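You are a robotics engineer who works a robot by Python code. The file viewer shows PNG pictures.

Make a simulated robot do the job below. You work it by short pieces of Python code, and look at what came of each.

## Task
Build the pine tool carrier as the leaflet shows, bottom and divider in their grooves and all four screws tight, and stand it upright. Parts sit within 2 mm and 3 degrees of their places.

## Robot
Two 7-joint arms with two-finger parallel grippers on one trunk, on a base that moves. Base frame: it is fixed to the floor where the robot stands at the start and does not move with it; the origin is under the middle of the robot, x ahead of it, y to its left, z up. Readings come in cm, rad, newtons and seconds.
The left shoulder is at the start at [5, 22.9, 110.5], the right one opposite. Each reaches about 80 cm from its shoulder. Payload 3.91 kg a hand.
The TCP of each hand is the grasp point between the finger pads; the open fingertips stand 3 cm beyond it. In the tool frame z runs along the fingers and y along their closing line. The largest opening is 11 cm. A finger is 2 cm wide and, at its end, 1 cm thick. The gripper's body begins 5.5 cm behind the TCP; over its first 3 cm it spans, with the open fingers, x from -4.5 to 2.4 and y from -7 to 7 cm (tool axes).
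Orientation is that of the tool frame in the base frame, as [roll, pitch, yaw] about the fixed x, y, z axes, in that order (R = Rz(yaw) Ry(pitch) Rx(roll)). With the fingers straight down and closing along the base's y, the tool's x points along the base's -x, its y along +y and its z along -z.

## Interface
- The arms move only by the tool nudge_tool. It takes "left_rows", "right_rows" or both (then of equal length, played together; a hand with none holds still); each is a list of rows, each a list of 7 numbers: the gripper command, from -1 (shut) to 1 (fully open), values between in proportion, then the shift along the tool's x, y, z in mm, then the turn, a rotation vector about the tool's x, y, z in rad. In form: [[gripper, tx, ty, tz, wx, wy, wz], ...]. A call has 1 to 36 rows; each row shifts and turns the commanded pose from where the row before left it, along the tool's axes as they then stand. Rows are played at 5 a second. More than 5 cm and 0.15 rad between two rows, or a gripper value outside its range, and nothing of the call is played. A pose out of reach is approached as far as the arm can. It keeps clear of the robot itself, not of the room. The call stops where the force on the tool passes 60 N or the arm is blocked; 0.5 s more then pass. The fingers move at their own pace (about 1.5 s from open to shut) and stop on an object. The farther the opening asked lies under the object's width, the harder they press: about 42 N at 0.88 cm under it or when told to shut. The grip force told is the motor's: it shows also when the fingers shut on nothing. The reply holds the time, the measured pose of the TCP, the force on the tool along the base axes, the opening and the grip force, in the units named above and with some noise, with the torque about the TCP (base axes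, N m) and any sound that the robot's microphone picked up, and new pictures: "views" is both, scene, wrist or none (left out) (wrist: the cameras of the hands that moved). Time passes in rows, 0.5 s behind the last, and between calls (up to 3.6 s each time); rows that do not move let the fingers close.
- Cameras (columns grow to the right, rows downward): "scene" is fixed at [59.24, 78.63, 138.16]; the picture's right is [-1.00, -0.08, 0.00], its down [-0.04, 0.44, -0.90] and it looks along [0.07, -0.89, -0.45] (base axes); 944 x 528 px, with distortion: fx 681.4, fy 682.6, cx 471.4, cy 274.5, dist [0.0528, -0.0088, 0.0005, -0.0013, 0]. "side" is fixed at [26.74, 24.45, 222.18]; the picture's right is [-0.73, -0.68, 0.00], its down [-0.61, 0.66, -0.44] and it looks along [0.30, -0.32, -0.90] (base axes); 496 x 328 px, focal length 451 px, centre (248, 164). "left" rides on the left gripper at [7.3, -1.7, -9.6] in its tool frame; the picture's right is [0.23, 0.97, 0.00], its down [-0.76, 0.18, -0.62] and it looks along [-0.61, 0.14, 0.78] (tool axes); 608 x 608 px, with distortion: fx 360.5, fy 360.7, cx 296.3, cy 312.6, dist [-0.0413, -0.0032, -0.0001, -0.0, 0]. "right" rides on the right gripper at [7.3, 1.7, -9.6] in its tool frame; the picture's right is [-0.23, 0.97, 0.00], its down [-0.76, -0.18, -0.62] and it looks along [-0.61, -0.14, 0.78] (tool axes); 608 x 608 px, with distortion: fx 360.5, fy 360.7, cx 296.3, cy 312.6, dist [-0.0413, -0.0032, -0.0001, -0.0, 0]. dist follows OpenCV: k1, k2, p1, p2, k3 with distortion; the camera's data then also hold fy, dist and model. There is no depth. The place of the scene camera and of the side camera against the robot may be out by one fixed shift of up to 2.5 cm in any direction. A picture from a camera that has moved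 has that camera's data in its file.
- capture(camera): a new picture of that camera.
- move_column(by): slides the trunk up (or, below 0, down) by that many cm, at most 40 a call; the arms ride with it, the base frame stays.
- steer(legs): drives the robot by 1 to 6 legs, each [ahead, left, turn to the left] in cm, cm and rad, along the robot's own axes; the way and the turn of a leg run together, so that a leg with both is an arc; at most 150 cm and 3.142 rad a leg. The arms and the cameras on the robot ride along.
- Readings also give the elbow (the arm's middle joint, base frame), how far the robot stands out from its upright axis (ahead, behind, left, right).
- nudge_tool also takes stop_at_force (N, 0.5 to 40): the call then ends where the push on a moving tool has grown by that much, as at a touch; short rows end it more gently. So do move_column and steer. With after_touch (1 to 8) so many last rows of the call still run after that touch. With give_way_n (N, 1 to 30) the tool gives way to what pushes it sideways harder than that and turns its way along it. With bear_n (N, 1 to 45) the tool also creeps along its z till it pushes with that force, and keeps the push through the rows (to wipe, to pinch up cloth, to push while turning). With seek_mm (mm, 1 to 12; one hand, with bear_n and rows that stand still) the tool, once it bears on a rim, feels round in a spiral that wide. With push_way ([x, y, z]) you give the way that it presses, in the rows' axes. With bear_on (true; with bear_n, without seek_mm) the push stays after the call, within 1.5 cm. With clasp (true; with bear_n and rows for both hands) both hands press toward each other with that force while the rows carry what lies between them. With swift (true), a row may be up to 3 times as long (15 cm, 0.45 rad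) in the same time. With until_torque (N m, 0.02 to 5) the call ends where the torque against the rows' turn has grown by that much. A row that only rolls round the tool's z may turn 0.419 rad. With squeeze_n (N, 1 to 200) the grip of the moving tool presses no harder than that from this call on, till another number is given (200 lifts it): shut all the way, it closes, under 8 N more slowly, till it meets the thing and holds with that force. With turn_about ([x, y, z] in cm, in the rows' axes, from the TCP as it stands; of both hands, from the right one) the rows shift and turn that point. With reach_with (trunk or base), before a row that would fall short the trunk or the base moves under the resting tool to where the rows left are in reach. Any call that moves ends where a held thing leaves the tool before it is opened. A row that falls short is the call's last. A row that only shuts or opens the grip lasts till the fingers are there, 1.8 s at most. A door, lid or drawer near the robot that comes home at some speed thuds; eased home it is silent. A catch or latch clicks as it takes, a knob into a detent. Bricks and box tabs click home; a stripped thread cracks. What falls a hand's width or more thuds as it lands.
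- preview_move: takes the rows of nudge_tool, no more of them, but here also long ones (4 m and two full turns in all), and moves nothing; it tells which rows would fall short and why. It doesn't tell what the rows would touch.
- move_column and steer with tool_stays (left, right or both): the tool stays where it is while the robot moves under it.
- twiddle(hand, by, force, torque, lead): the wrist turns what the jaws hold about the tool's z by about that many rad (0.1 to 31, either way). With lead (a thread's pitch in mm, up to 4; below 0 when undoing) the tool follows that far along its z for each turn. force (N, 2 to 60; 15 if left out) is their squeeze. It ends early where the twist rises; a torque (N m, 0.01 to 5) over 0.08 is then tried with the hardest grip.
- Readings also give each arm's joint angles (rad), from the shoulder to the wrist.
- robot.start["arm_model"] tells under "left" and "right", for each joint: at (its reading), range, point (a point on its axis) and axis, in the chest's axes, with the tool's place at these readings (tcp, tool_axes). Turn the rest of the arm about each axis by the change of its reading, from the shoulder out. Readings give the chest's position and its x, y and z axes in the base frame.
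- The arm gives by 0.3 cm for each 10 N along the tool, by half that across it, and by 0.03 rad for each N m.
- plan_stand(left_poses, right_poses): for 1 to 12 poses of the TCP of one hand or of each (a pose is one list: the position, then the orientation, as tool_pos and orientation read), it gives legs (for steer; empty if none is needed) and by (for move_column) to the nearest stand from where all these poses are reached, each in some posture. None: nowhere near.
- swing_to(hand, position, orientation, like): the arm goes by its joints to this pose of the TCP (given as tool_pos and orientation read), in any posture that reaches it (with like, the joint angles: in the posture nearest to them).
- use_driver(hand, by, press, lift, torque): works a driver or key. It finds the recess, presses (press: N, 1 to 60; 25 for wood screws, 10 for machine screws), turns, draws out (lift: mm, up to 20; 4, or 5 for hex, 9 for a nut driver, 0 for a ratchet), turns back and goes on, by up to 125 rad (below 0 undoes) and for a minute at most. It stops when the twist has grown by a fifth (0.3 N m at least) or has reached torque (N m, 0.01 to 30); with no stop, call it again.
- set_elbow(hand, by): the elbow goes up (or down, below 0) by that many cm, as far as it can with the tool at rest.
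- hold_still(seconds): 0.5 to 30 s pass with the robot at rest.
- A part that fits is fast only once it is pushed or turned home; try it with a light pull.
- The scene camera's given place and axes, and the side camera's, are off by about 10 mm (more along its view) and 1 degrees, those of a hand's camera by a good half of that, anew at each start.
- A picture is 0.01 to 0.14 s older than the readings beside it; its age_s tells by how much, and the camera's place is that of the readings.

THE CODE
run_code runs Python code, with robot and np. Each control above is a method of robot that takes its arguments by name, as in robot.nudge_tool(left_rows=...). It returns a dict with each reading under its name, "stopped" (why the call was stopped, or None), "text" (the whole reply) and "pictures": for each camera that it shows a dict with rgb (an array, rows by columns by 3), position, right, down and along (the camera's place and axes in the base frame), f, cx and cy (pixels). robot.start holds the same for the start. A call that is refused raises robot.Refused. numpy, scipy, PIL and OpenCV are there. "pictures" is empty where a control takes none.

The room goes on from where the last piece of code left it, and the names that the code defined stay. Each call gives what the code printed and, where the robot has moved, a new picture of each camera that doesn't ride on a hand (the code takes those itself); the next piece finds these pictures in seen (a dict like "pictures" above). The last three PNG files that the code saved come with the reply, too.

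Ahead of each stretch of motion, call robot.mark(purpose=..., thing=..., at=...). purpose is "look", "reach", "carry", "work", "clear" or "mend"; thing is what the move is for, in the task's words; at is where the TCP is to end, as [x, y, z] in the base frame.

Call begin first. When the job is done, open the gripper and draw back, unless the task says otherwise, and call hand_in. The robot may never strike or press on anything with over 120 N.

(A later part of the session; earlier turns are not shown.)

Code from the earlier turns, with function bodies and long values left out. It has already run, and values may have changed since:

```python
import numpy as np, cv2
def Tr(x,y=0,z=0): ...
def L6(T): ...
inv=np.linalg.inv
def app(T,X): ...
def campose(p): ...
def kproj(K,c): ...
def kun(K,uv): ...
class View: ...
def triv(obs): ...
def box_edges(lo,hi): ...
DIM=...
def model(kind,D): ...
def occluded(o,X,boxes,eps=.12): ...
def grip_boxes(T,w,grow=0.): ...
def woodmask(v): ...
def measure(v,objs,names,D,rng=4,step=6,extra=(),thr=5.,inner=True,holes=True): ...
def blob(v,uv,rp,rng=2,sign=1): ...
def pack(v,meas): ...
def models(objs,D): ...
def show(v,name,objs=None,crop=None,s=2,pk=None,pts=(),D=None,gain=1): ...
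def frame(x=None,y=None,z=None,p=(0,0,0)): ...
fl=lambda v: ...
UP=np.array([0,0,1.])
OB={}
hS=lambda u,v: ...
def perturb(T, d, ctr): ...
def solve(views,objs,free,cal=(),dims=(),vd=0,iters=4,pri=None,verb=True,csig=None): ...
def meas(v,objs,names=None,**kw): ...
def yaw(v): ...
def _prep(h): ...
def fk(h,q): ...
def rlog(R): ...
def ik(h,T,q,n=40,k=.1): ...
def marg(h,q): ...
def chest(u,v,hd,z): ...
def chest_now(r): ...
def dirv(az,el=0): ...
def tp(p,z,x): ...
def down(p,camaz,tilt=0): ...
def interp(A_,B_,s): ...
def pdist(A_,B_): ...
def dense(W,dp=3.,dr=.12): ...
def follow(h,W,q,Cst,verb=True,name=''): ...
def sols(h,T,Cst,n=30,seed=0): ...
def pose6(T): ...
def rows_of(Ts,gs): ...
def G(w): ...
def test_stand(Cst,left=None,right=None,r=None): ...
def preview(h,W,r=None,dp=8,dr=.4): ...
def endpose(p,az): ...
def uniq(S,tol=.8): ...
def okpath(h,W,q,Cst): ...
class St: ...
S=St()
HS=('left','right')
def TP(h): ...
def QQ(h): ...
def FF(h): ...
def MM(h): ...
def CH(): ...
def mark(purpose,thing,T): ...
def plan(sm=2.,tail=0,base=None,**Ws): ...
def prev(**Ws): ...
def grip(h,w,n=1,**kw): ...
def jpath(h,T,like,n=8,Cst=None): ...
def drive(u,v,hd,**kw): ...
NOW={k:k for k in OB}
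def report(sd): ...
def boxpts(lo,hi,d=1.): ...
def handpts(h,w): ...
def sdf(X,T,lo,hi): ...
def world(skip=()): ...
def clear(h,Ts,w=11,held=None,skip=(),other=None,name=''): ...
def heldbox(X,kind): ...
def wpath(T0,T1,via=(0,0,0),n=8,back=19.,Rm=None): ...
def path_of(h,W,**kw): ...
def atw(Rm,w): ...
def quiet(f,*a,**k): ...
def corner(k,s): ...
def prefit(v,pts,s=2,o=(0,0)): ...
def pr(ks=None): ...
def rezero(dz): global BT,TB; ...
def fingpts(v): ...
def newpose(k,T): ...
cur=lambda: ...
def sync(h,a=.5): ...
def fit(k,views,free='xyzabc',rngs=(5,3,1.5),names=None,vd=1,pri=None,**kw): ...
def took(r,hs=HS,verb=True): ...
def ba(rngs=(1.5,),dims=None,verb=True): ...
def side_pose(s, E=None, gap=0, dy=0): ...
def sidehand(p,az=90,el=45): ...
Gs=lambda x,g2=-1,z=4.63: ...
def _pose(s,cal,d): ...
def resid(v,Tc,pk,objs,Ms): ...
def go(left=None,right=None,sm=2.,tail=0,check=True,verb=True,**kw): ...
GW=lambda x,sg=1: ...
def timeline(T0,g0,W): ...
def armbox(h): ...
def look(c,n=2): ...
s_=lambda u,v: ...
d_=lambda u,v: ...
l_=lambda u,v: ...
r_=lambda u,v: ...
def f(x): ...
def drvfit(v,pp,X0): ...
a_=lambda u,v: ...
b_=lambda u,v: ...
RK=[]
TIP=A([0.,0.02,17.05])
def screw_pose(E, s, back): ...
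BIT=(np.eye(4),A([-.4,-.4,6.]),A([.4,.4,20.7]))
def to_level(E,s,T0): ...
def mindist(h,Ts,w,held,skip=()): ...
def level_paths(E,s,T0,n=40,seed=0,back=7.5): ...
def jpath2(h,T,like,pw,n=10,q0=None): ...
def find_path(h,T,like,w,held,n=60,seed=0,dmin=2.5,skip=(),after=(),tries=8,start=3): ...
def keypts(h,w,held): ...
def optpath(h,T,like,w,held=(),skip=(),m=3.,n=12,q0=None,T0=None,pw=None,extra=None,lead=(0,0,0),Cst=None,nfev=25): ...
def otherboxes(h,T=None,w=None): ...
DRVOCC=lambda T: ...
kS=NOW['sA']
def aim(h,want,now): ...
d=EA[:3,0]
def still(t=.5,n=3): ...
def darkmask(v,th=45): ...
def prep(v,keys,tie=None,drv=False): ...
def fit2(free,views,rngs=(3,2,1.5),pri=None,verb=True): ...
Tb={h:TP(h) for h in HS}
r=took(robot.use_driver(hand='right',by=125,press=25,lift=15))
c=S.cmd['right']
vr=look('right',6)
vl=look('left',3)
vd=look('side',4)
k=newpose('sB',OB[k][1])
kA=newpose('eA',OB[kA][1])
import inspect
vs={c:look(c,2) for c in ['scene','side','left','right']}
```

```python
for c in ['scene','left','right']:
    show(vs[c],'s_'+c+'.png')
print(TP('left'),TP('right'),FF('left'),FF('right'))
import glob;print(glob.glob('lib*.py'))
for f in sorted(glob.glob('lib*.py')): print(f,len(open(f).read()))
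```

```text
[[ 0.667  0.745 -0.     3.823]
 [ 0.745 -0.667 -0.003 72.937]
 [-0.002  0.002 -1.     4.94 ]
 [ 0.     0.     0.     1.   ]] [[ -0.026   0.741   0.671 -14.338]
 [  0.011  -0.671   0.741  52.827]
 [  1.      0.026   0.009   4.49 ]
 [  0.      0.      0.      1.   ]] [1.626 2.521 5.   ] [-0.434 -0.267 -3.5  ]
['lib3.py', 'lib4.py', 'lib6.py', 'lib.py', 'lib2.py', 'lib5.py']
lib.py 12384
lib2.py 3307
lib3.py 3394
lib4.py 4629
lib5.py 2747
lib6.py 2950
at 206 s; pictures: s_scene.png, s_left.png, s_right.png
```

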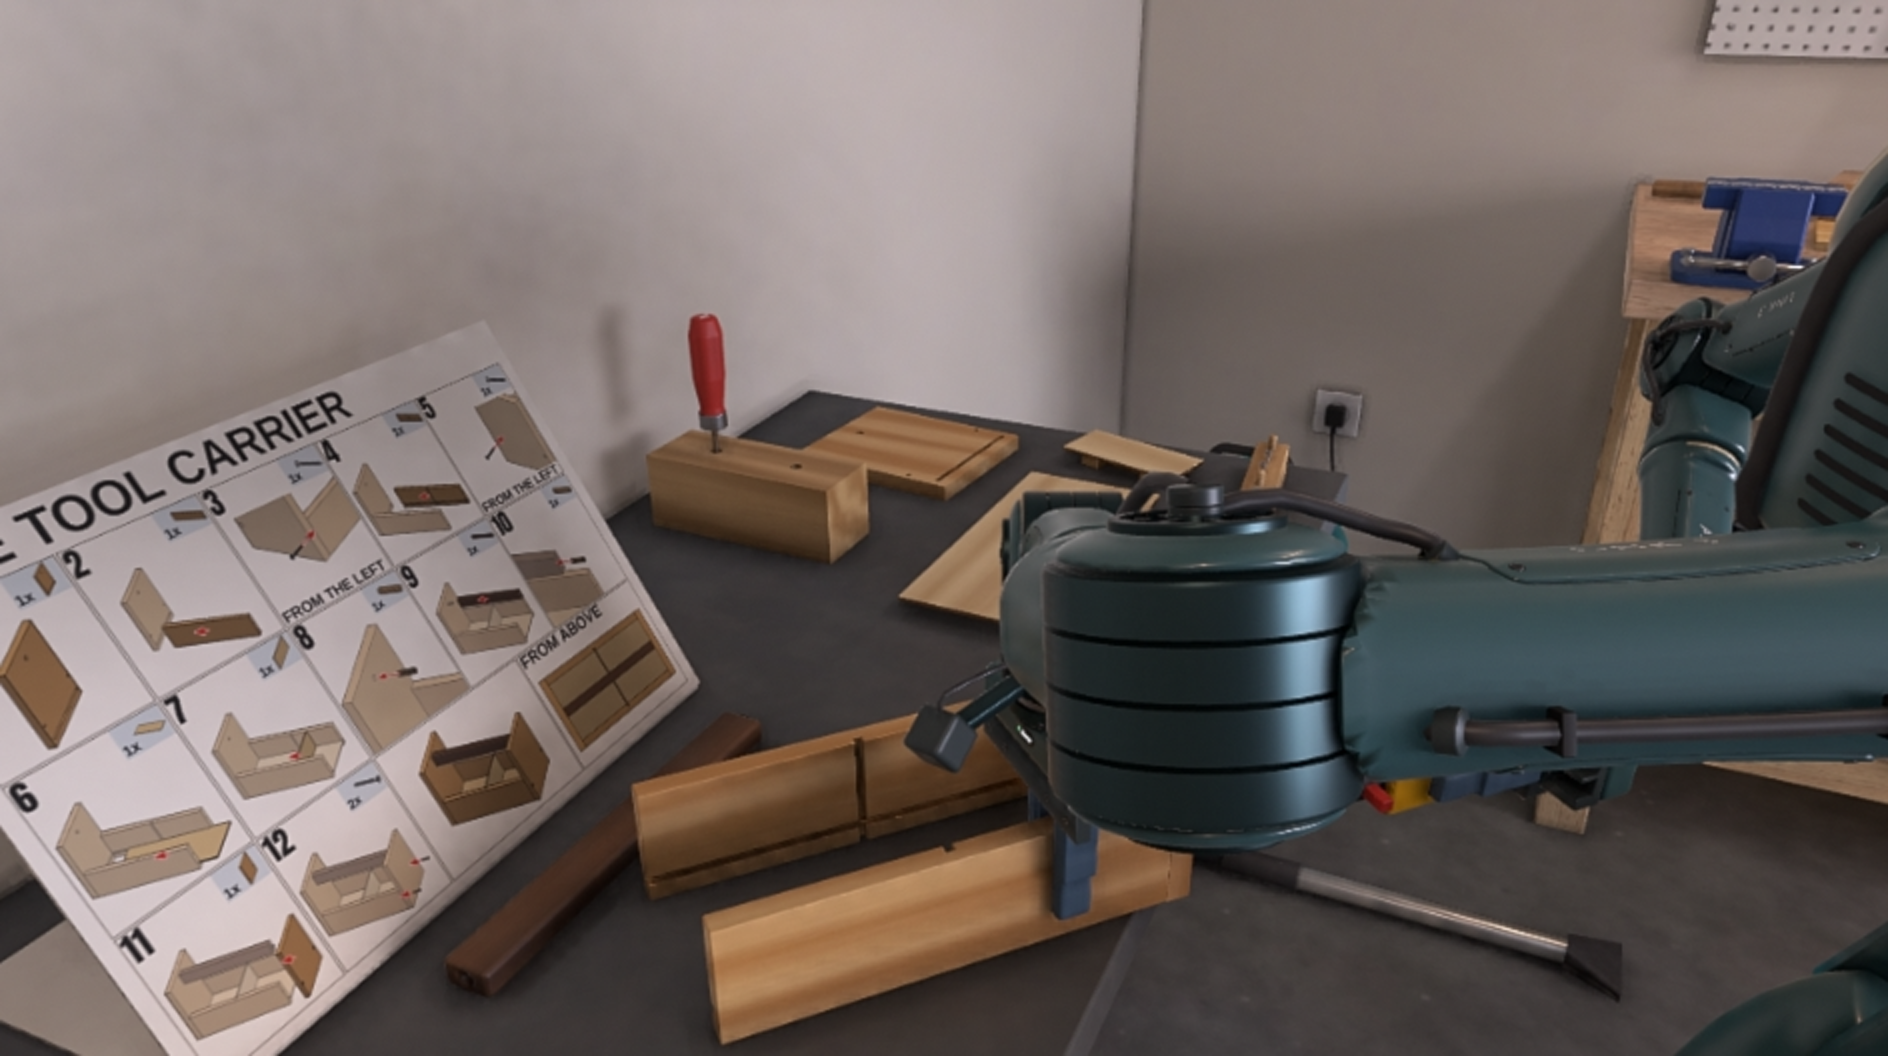

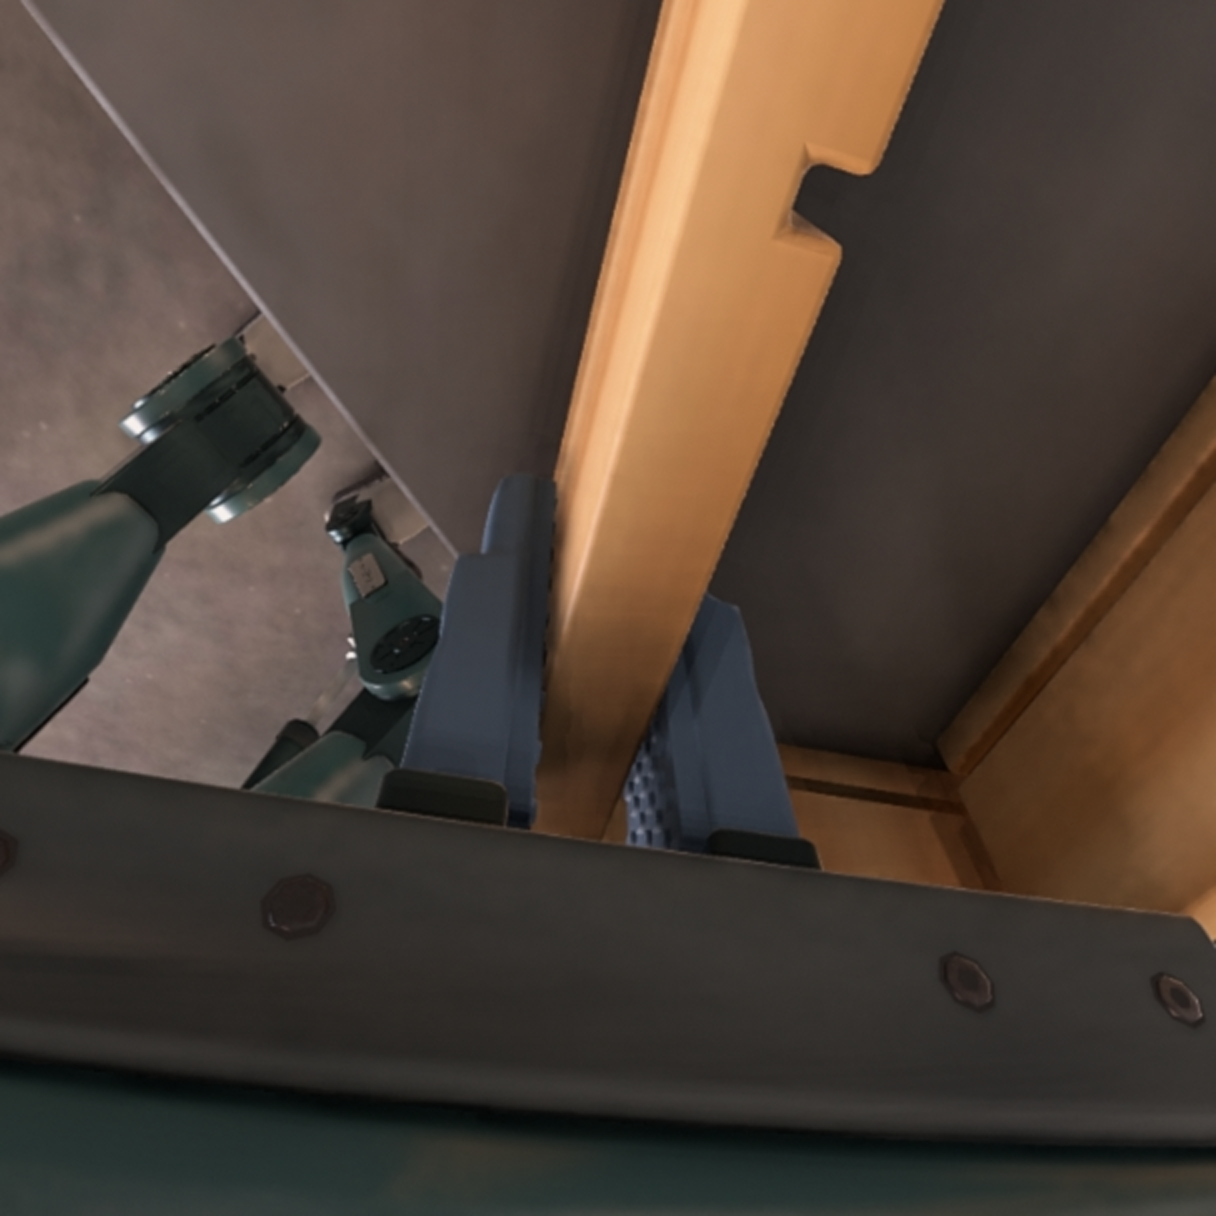

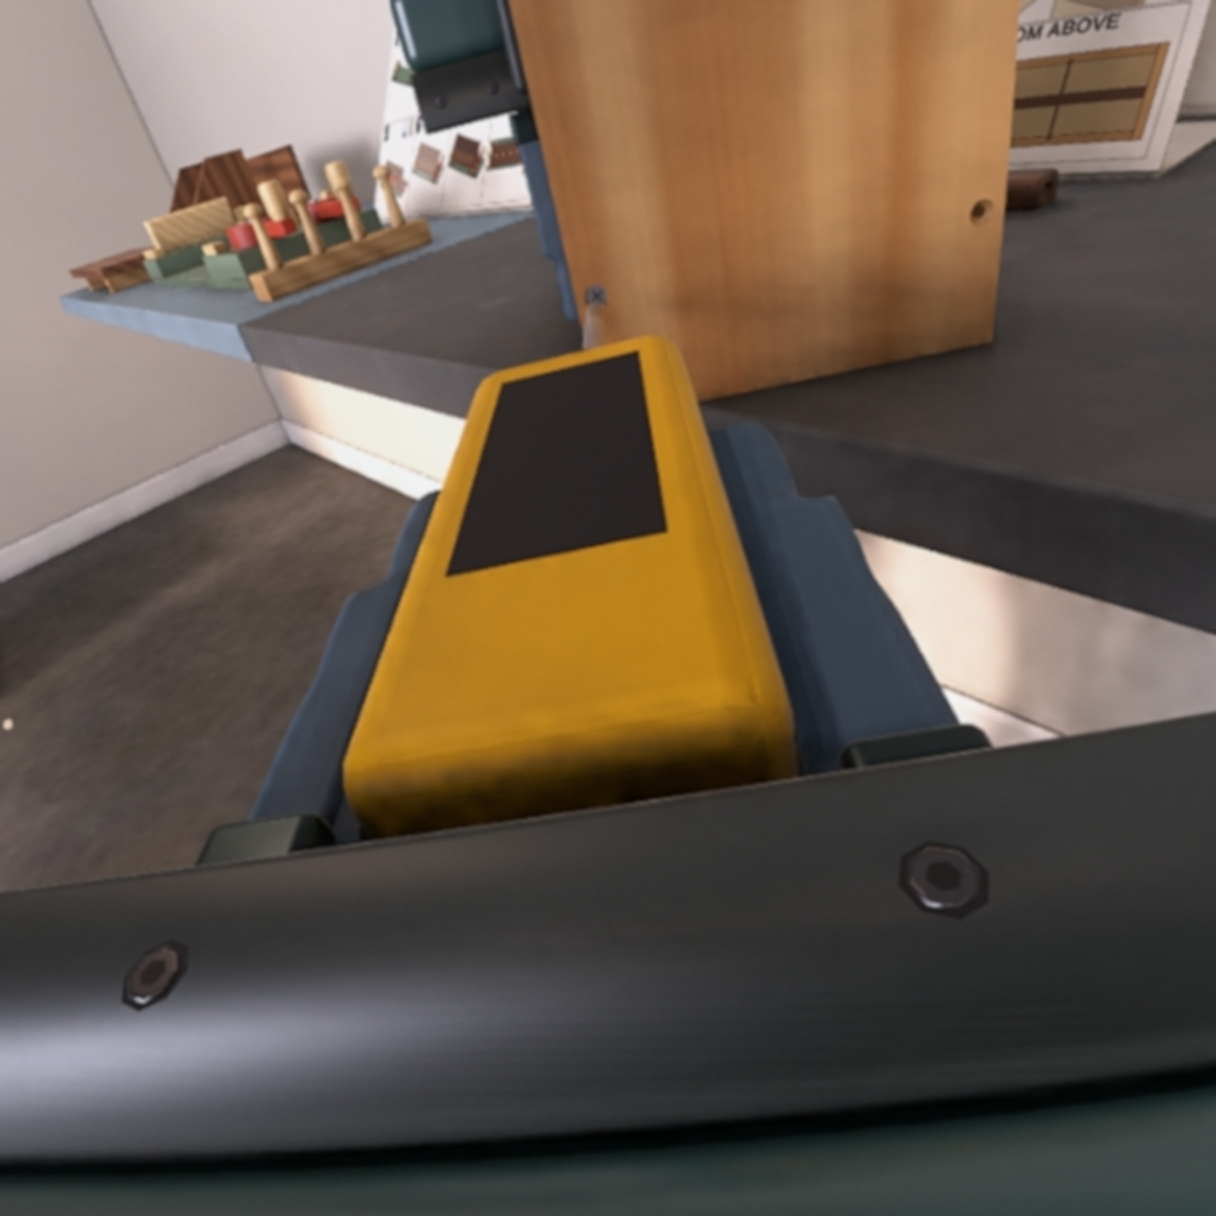

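```python
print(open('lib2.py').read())
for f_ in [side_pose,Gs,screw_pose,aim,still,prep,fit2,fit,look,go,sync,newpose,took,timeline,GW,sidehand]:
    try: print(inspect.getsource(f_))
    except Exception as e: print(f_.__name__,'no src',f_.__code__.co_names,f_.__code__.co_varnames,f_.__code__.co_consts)
print(NOW); pr(); print(DIM)
```

```text
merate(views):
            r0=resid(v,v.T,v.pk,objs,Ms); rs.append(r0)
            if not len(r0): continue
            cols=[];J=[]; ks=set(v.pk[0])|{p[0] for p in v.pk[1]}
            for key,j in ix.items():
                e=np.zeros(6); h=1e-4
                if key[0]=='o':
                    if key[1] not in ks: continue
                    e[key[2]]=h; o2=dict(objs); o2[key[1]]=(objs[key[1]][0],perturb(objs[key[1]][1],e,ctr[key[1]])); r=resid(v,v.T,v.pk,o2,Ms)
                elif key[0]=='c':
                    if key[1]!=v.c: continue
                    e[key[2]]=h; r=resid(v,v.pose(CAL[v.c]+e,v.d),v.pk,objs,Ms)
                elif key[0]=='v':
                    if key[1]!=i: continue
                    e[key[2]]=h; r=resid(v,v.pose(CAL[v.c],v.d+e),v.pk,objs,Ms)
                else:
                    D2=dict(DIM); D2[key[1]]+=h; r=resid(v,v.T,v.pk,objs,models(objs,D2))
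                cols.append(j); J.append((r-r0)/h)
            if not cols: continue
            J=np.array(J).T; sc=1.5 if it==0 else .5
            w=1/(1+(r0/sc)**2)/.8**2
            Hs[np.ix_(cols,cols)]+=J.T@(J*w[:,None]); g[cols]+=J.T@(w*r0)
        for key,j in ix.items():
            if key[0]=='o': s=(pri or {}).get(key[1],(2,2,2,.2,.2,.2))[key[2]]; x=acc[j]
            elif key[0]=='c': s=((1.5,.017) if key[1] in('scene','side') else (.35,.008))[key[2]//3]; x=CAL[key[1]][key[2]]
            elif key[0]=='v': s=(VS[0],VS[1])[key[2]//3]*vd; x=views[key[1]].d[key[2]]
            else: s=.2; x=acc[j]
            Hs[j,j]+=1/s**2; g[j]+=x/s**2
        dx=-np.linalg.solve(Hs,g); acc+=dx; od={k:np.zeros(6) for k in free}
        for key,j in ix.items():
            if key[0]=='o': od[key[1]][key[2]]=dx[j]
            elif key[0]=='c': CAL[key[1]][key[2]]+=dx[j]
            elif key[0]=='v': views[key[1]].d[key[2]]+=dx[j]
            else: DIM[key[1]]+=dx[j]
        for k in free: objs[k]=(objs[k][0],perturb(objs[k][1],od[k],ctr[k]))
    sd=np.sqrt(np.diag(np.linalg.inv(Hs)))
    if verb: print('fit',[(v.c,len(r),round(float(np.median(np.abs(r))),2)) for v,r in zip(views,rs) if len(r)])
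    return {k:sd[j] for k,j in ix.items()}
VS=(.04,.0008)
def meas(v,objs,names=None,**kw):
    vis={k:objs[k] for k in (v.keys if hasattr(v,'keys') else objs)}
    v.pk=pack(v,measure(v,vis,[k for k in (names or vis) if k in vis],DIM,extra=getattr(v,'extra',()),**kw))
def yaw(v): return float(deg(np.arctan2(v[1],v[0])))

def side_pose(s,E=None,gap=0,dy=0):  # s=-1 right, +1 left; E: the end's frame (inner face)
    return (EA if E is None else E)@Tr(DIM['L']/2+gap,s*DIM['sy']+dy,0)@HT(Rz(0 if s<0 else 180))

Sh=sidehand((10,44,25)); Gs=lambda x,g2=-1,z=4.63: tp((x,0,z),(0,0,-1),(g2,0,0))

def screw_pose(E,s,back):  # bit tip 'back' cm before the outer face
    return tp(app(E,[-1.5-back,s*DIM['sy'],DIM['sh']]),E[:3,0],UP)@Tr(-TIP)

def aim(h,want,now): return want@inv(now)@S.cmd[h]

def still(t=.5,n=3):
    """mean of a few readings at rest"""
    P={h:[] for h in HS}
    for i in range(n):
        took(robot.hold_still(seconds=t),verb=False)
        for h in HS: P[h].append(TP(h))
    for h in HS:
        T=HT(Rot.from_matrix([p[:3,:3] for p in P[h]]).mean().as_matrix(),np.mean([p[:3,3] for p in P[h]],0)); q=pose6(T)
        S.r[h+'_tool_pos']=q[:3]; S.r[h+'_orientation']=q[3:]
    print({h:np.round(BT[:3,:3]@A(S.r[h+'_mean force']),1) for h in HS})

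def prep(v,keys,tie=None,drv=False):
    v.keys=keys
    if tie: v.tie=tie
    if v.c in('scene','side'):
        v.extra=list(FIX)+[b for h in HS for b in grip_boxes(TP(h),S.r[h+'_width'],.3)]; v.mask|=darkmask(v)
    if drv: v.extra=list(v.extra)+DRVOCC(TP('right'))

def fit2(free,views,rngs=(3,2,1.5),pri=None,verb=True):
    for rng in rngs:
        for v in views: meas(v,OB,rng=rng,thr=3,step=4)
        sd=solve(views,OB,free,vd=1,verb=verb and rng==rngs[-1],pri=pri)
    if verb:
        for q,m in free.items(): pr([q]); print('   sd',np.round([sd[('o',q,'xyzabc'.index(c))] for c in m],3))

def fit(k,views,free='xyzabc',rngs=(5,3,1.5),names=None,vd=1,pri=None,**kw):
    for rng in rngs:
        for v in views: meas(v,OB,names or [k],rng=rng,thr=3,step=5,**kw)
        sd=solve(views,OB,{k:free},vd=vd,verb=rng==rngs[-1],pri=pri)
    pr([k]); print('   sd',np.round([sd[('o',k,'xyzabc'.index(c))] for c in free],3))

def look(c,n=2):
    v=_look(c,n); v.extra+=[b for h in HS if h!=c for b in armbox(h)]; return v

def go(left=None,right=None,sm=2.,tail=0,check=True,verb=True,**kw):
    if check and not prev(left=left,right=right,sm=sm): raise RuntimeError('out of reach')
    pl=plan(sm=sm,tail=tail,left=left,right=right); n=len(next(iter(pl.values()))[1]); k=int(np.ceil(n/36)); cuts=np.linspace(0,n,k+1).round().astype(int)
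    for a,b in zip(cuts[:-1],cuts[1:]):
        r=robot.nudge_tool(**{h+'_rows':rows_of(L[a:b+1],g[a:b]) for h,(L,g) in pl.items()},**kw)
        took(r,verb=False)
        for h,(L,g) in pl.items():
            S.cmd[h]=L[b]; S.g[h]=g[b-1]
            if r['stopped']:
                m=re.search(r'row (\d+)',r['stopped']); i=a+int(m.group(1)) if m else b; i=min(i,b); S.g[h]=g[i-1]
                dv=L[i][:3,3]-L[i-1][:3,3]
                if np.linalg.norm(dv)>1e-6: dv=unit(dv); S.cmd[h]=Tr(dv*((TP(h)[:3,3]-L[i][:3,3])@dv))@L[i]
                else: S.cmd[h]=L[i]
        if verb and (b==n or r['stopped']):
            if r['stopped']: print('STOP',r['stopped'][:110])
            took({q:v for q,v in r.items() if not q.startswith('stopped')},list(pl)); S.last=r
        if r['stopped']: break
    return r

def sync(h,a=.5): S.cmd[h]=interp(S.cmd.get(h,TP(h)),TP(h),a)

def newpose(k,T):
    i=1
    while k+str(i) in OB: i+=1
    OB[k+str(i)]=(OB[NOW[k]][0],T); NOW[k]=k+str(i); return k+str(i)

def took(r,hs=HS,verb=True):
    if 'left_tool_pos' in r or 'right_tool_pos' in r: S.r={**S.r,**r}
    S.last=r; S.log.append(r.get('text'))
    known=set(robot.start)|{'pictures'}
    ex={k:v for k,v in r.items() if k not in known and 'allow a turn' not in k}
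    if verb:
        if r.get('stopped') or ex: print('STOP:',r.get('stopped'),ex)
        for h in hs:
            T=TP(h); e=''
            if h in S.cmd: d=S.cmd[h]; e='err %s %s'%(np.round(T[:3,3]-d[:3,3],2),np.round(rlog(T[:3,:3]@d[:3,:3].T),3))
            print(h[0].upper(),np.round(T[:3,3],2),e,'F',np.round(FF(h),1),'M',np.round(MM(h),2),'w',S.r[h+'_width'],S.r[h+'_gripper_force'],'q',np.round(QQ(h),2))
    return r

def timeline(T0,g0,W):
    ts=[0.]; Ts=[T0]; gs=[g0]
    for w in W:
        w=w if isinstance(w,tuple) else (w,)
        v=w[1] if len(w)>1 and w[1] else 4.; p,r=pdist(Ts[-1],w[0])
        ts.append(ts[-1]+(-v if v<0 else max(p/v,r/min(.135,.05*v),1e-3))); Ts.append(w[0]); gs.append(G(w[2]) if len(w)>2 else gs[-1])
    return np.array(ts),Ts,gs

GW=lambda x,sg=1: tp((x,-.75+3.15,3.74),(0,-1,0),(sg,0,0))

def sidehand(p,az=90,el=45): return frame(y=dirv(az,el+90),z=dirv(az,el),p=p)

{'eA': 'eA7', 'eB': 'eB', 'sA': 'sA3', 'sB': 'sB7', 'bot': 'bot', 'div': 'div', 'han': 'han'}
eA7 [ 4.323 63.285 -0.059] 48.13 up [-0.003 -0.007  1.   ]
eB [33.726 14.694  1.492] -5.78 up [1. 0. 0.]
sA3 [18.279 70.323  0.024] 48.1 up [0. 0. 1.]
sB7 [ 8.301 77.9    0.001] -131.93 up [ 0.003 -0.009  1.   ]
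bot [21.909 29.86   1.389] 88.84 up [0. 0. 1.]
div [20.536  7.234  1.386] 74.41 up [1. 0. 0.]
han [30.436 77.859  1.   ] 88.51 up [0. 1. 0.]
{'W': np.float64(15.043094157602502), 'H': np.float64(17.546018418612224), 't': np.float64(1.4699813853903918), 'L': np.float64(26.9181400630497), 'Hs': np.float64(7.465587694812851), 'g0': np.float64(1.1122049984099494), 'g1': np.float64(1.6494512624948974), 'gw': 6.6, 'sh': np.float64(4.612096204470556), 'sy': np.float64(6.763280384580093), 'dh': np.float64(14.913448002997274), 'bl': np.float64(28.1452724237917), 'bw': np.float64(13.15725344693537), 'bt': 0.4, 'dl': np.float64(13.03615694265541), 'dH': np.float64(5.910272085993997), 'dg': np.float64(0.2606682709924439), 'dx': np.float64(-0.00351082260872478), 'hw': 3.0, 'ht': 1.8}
at 206 s; pictures: none, as the robot has not moved
```

```python
E=OB['eA7'][1]; Ps=OB['sA3'][1]
print('side in E',np.round(L6(inv(side_pose(-1,E))@Ps),3))
Lg=Ps@Gs(-DIM['L']/2+6.2,1,4.9)
L0=TP('left')
WL=[(S.cmd['left']@Tr(0,0,-.12),-2,3.8),(Tr(0,0,7.2)@L0,3,3.8),(Tr(0,0,7.2)@Lg,3,3.8),(Tr(0,0,6.4)@Lg,2,3.8)]
clear('left',path_of('left',WL)[3:],3.8)
Q=follow('left',[L0]+[w[0] for w in WL]+[Lg,side_pose(-1,E)@Gs(-DIM['L']/2+6.2,1,4.9)],QQ('left'),CH())
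F,J,Ax=fk('left',Q[-1]); print(np.round(app(CH(),J),1))
Rk=down(RK[1]+UP*3.5,20)@Tr(-TIP)
S.cmd['right']=S.cmd.get('right',TP('right'))
R1=TP('right')@Tr(0,0,-2.5)
ex=otherboxes('left'); ex.update({'p'+a:b for a,b in otherboxes('left',Tr(0,0,7)@Lg,3.8).items()})
PR=optpath('right',Rk,[1.92,1.05,-1.85,1.5,-1.41,1.61,.03],4.2,[BIT],m=6,T0=R1,lead=(0,0,17),extra=ex)
for T in PR: print(np.round(app(T,TIP),1),np.round(T[:3,3],1),np.round(T[:3,2],2))
WR=[(R1,2)]+[(T,3.5) for T in PR]
clear('right',path_of('right',WR),4.2,BIT,other=(path_of('left',WL),3.8))
prev(left=WL,right=WR)
```

```text
side in E [ 1.097  1.068  0.079  0.007 -0.003 -0.   ]
clear left  [('fing', 'sB', 1.1, 0), ('fing', 'sA', 1.4, 9), ('fing', 'table', 2.3, 0), ('body', 'eA', 2.3, 0), ('body', 'sB', 3.3, 0)]
 left err 0.000 jump 0.14 marg [1.34 0.63 0.67 0.71 1.2  0.57 0.99] q [ 1.45  0.23 -1.74  1.12 -1.59  1.34  1.79] elbow [-5. 86. 31.]
[[-36.1  76.1  34.7]
 [-35.8  82.5  34.7]
 [-26.7  84.2  33.6]
 [ -5.2  86.1  30.7]
 [  1.8  79.7  28.5]
 [ 13.4  63.6  23.9]
 [ 13.4  63.5  18.4]]
opt cost 3.16 q1 [ 1.95  1.05 -1.84  1.39 -1.4   1.66 -0.08]
[-5.9 62.2  1.9] [-15.5  48.5   5.1] [ 0.56  0.8  -0.19]
[-6.9 60.6  0.1] [-14.6  46.6   6. ] [ 0.45  0.82 -0.35]
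[-7.5 58.6 -0.6] [-13.3  44.8   7.7] [ 0.33  0.81 -0.48]
[-7.7 56.   0.2] [-11.8  42.9  10.2] [ 0.24  0.77 -0.59]
[-7.6 52.9  1.9] [-10.5  40.7  13.4] [ 0.17  0.72 -0.68]
[-7.  49.2  4.1] [-9.1 38.2 16.9] [ 0.12  0.65 -0.75]
[-5.9 45.   6.4] [-7.6 35.4 20.4] [ 0.1   0.56 -0.82]
[-4.3 40.3  8.3] [-5.8 32.3 23.3] [ 0.09  0.47 -0.88]
[-2.  35.1  9.6] [-3.5 28.9 25.4] [ 0.09  0.37 -0.93]
[ 0.7 29.4 10.1] [-0.6 25.  26.5] [ 0.08  0.26 -0.96]
[ 3.4 23.1  9.5] [ 2.6 20.8 26.3] [ 0.05  0.14 -0.99]
[ 6.  16.2  7.5] [ 6.  16.2 24.5] [ 0.  0. -1.]
clear right  [('held', 'rack', -0.9, 21), ('held', 'eA', -0.7, 0), ('held', 'sB', -0.2, 0), ('held', 'table', 3.6, 4), ('held', 'other0', 5.6, 0)]
preview 21 rows: every row is in reach
at 206 s; pictures: scene, side
```

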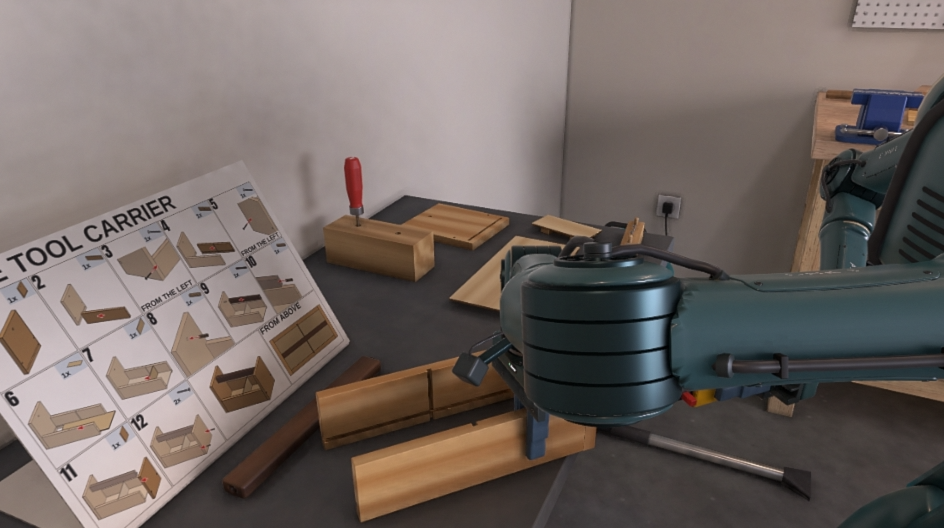

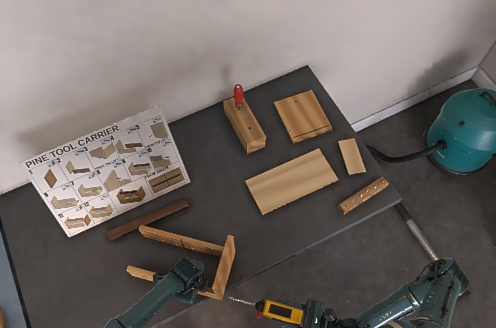

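```python
mark('reach','second side (left hand); second screw (driver)',WL[-1][0])
# left: open first, then up and across
WL=[(S.cmd['left']@Tr(0,0,-.12),-3,3.8),(Tr(0,0,7.4)@L0,2,3.8),(Tr(0,0,7.4)@Lg,2,3.8),(Tr(0,0,6.4)@Lg,1.5,3.8)]
go(left=WL,right=WR,tail=1)
vl=look('left',3); vr=look('right',3); vs_=look('scene',3); vd=look('side',3)
show(vl,'l.png',cur()); show(vr,'r.png',pts=[RK[1],app(TP('right'),TIP)]); show(vs_,'s.png',cur(),crop=(250,250,700,528),s=3)
```

```text
preview 21 rows: every row is in reach
L [13.47 64.72 11.47] err [ 0.04 -0.2   0.15] [-0.002 -0.003  0.001] F [-0.5 -1.   0. ] M [-0.01 -0.03  0.02] w 3.76 0.1 q [ 1.63  0.28 -1.82  1.21 -1.44  1.38  1.8 ]
R [ 6.19 16.16 24.04] err [ 0.19 -0.07 -0.48] [ 0.008  0.003 -0.003] F [-0.1  0.1 -2.5] M [-0.   -0.02  0.01] w 4.18 41.5 q [ 1.69  1.06 -1.48  1.39 -1.54  1.78 -0.06]
at 211 s; pictures: scene, side, l.png, r.png, s.png
```

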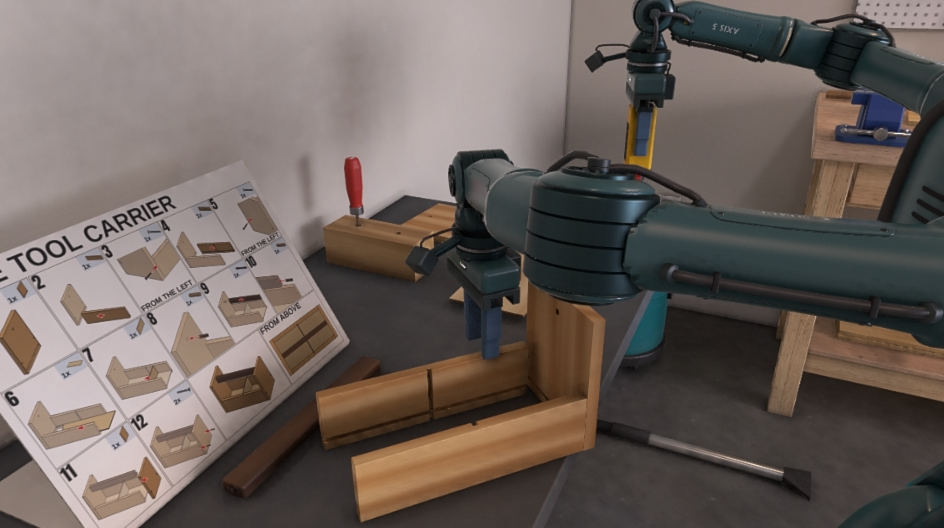

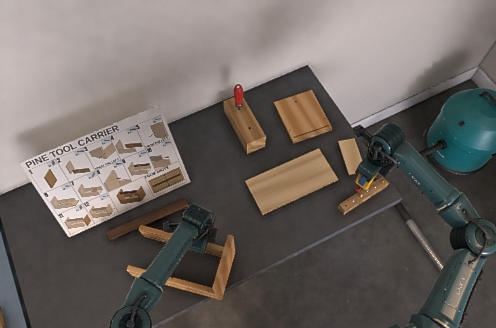

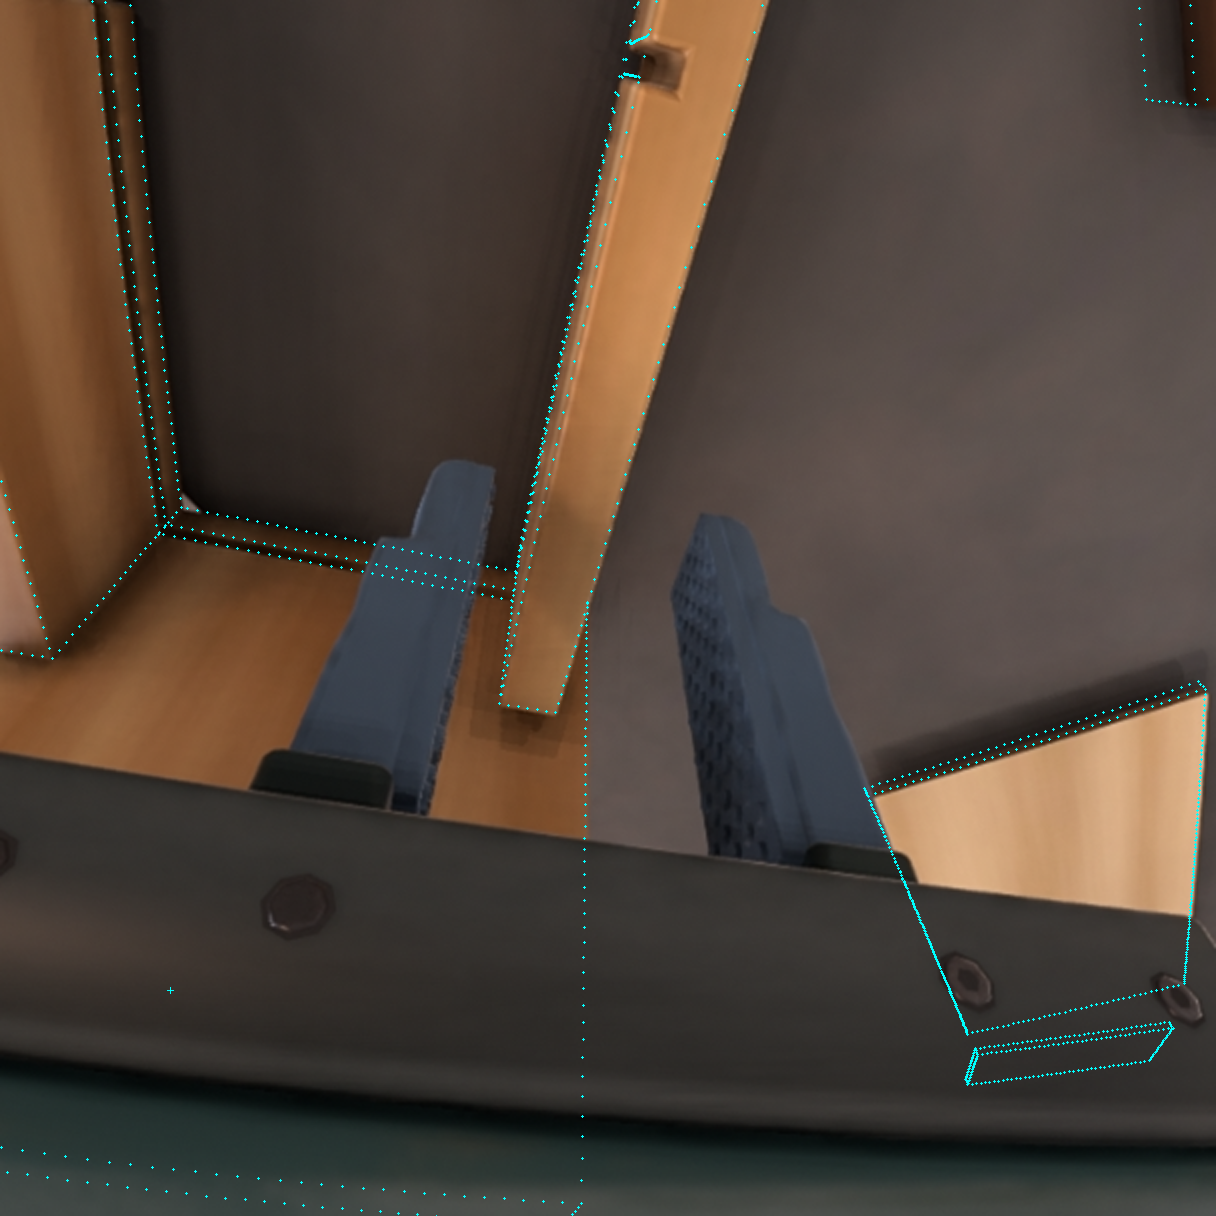

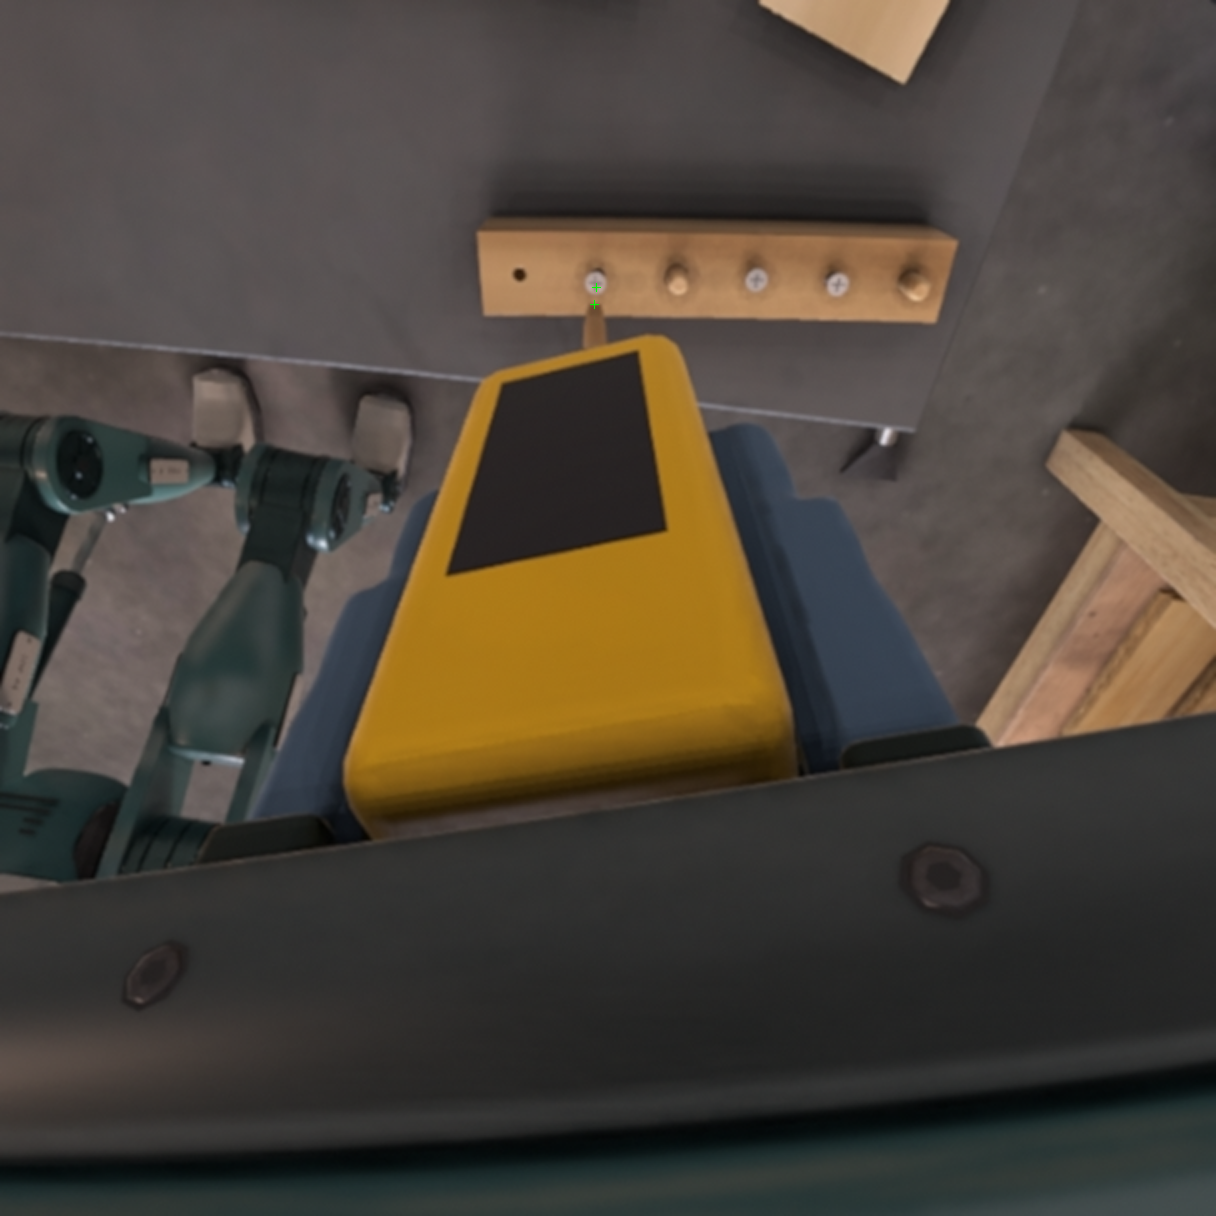

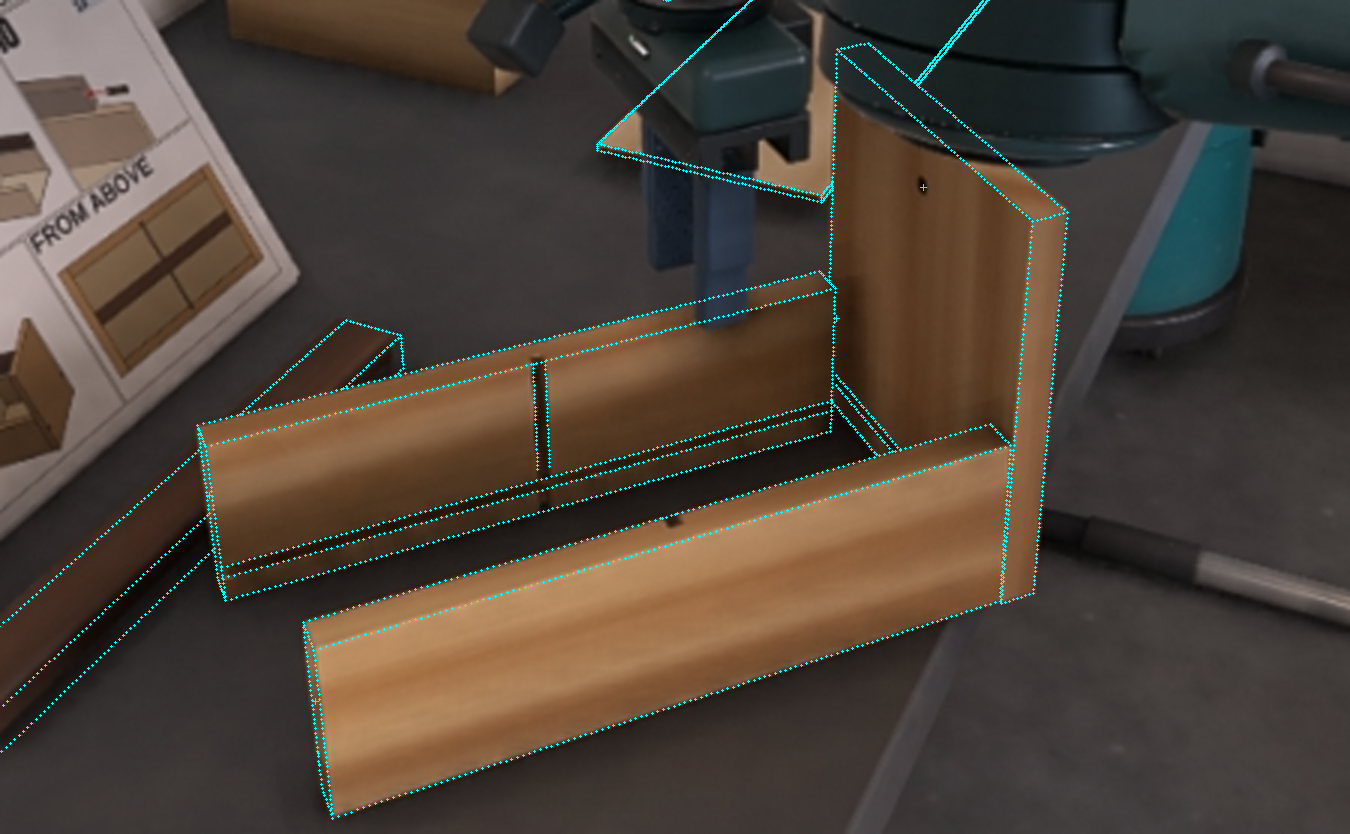

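```python
still(.5,2); took(S.r)
vl=look('left',3); vr=look('right',3); vs_=look('scene',3); vd=look('side',3)
kA=newpose('eA',OB['eA7'][1]); k=newpose('sB',OB['sB7'][1]); kS=newpose('sA',OB['sA3'][1])
for v in(vl,vs_,vd): prep(v,[kA,k,kS])
fit2({kA:'xyzabc',k:'xyzabc',kS:'xyc'},[vl,vs_,vd])
E=OB[kA][1]
print('left side rel',np.round(L6(inv(side_pose(1,E))@OB[k][1]),3)); print('right rel',np.round(L6(inv(side_pose(-1,E))@OB[kS][1]),3))
b=blob(vr,vr.proj(RK[1])[0]+[0,-2],5,2,sign=-1); print(b,vr.proj(RK[1]),vr.onh(b,RK[1][2]),RK[1])
show(vr,'r.png',crop=(240,100,500,200),s=6,pts=[RK[1],RK[2],RK[3],RK[4],app(TP('right'),TIP)])
show(vs_,'s.png',crop=(500,280,620,470),s=6)
```

```text
{'left': array([ 0.5, -0.1, -0.1]), 'right': array([ 0. ,  0.1, -3.1])}
STOP: None {'left_mean force': [0.47, -0.3, -0.08], 'right_mean force': [0.07, 0.08, -3.06], 'stopped in row 6 (right hand)': "the force on the tool changed by as much as was asked; the commanded pose now lies on the row's line, as far along as the tool got", 'stopped in row 5 (left hand)': "the force on the tool changed by as much as was asked; the commanded pose now lies on the row's line, as far along as the tool got", 'stopped in row 9 (right hand)': 'the held thing left the tool; the commanded pose is now the measured one', 'turned': 0.0}
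L [13.5  64.74 11.5 ] err [ 0.06 -0.18  0.18] [-0.002 -0.003  0.003] F [-0.6 -0.1  0.5] M [0.04 0.01 0.  ] w 3.76 0.1 q [ 1.63  0.28 -1.82  1.21 -1.44  1.37  1.8 ]
R [ 6.11 16.25 24.21] err [ 0.12  0.02 -0.3 ] [ 0.009  0.001 -0.001] F [ 0.3 -0.2 -3.2] M [ 0.04 -0.02 -0.04] w 4.18 42.0 q [ 1.69  1.06 -1.48  1.39 -1.54  1.78 -0.06]
fit [('left', 579, 0.08), ('scene', 545, 0.14), ('side', 83, 0.15)]
eA8 [ 4.34  63.321 -0.031] 48.27 up [-0.001 -0.001  1.   ]
   sd [0.014 0.034 0.043 0.003 0.002 0.002]
sB8 [ 8.327 77.887  0.016] -131.82 up [ 0.001 -0.002  1.   ]
   sd [0.017 0.023 0.018 0.002 0.002 0.001]
sA4 [18.294 70.344  0.024] 48.07 up [0. 0. 1.]
   sd [0.021 0.024 0.001]
left side rel [-0.065  0.043  0.069 -0.004 -0.    -0.001]
right rel [ 1.07   1.024  0.059  0.001 -0.001 -0.003]
[297.893 141.961] [[299.373 142.284]] [[ 6.013 16.321  3.966]] [ 6.003 16.208  3.966]
at 212 s; pictures: scene, side, r.png, s.png
```

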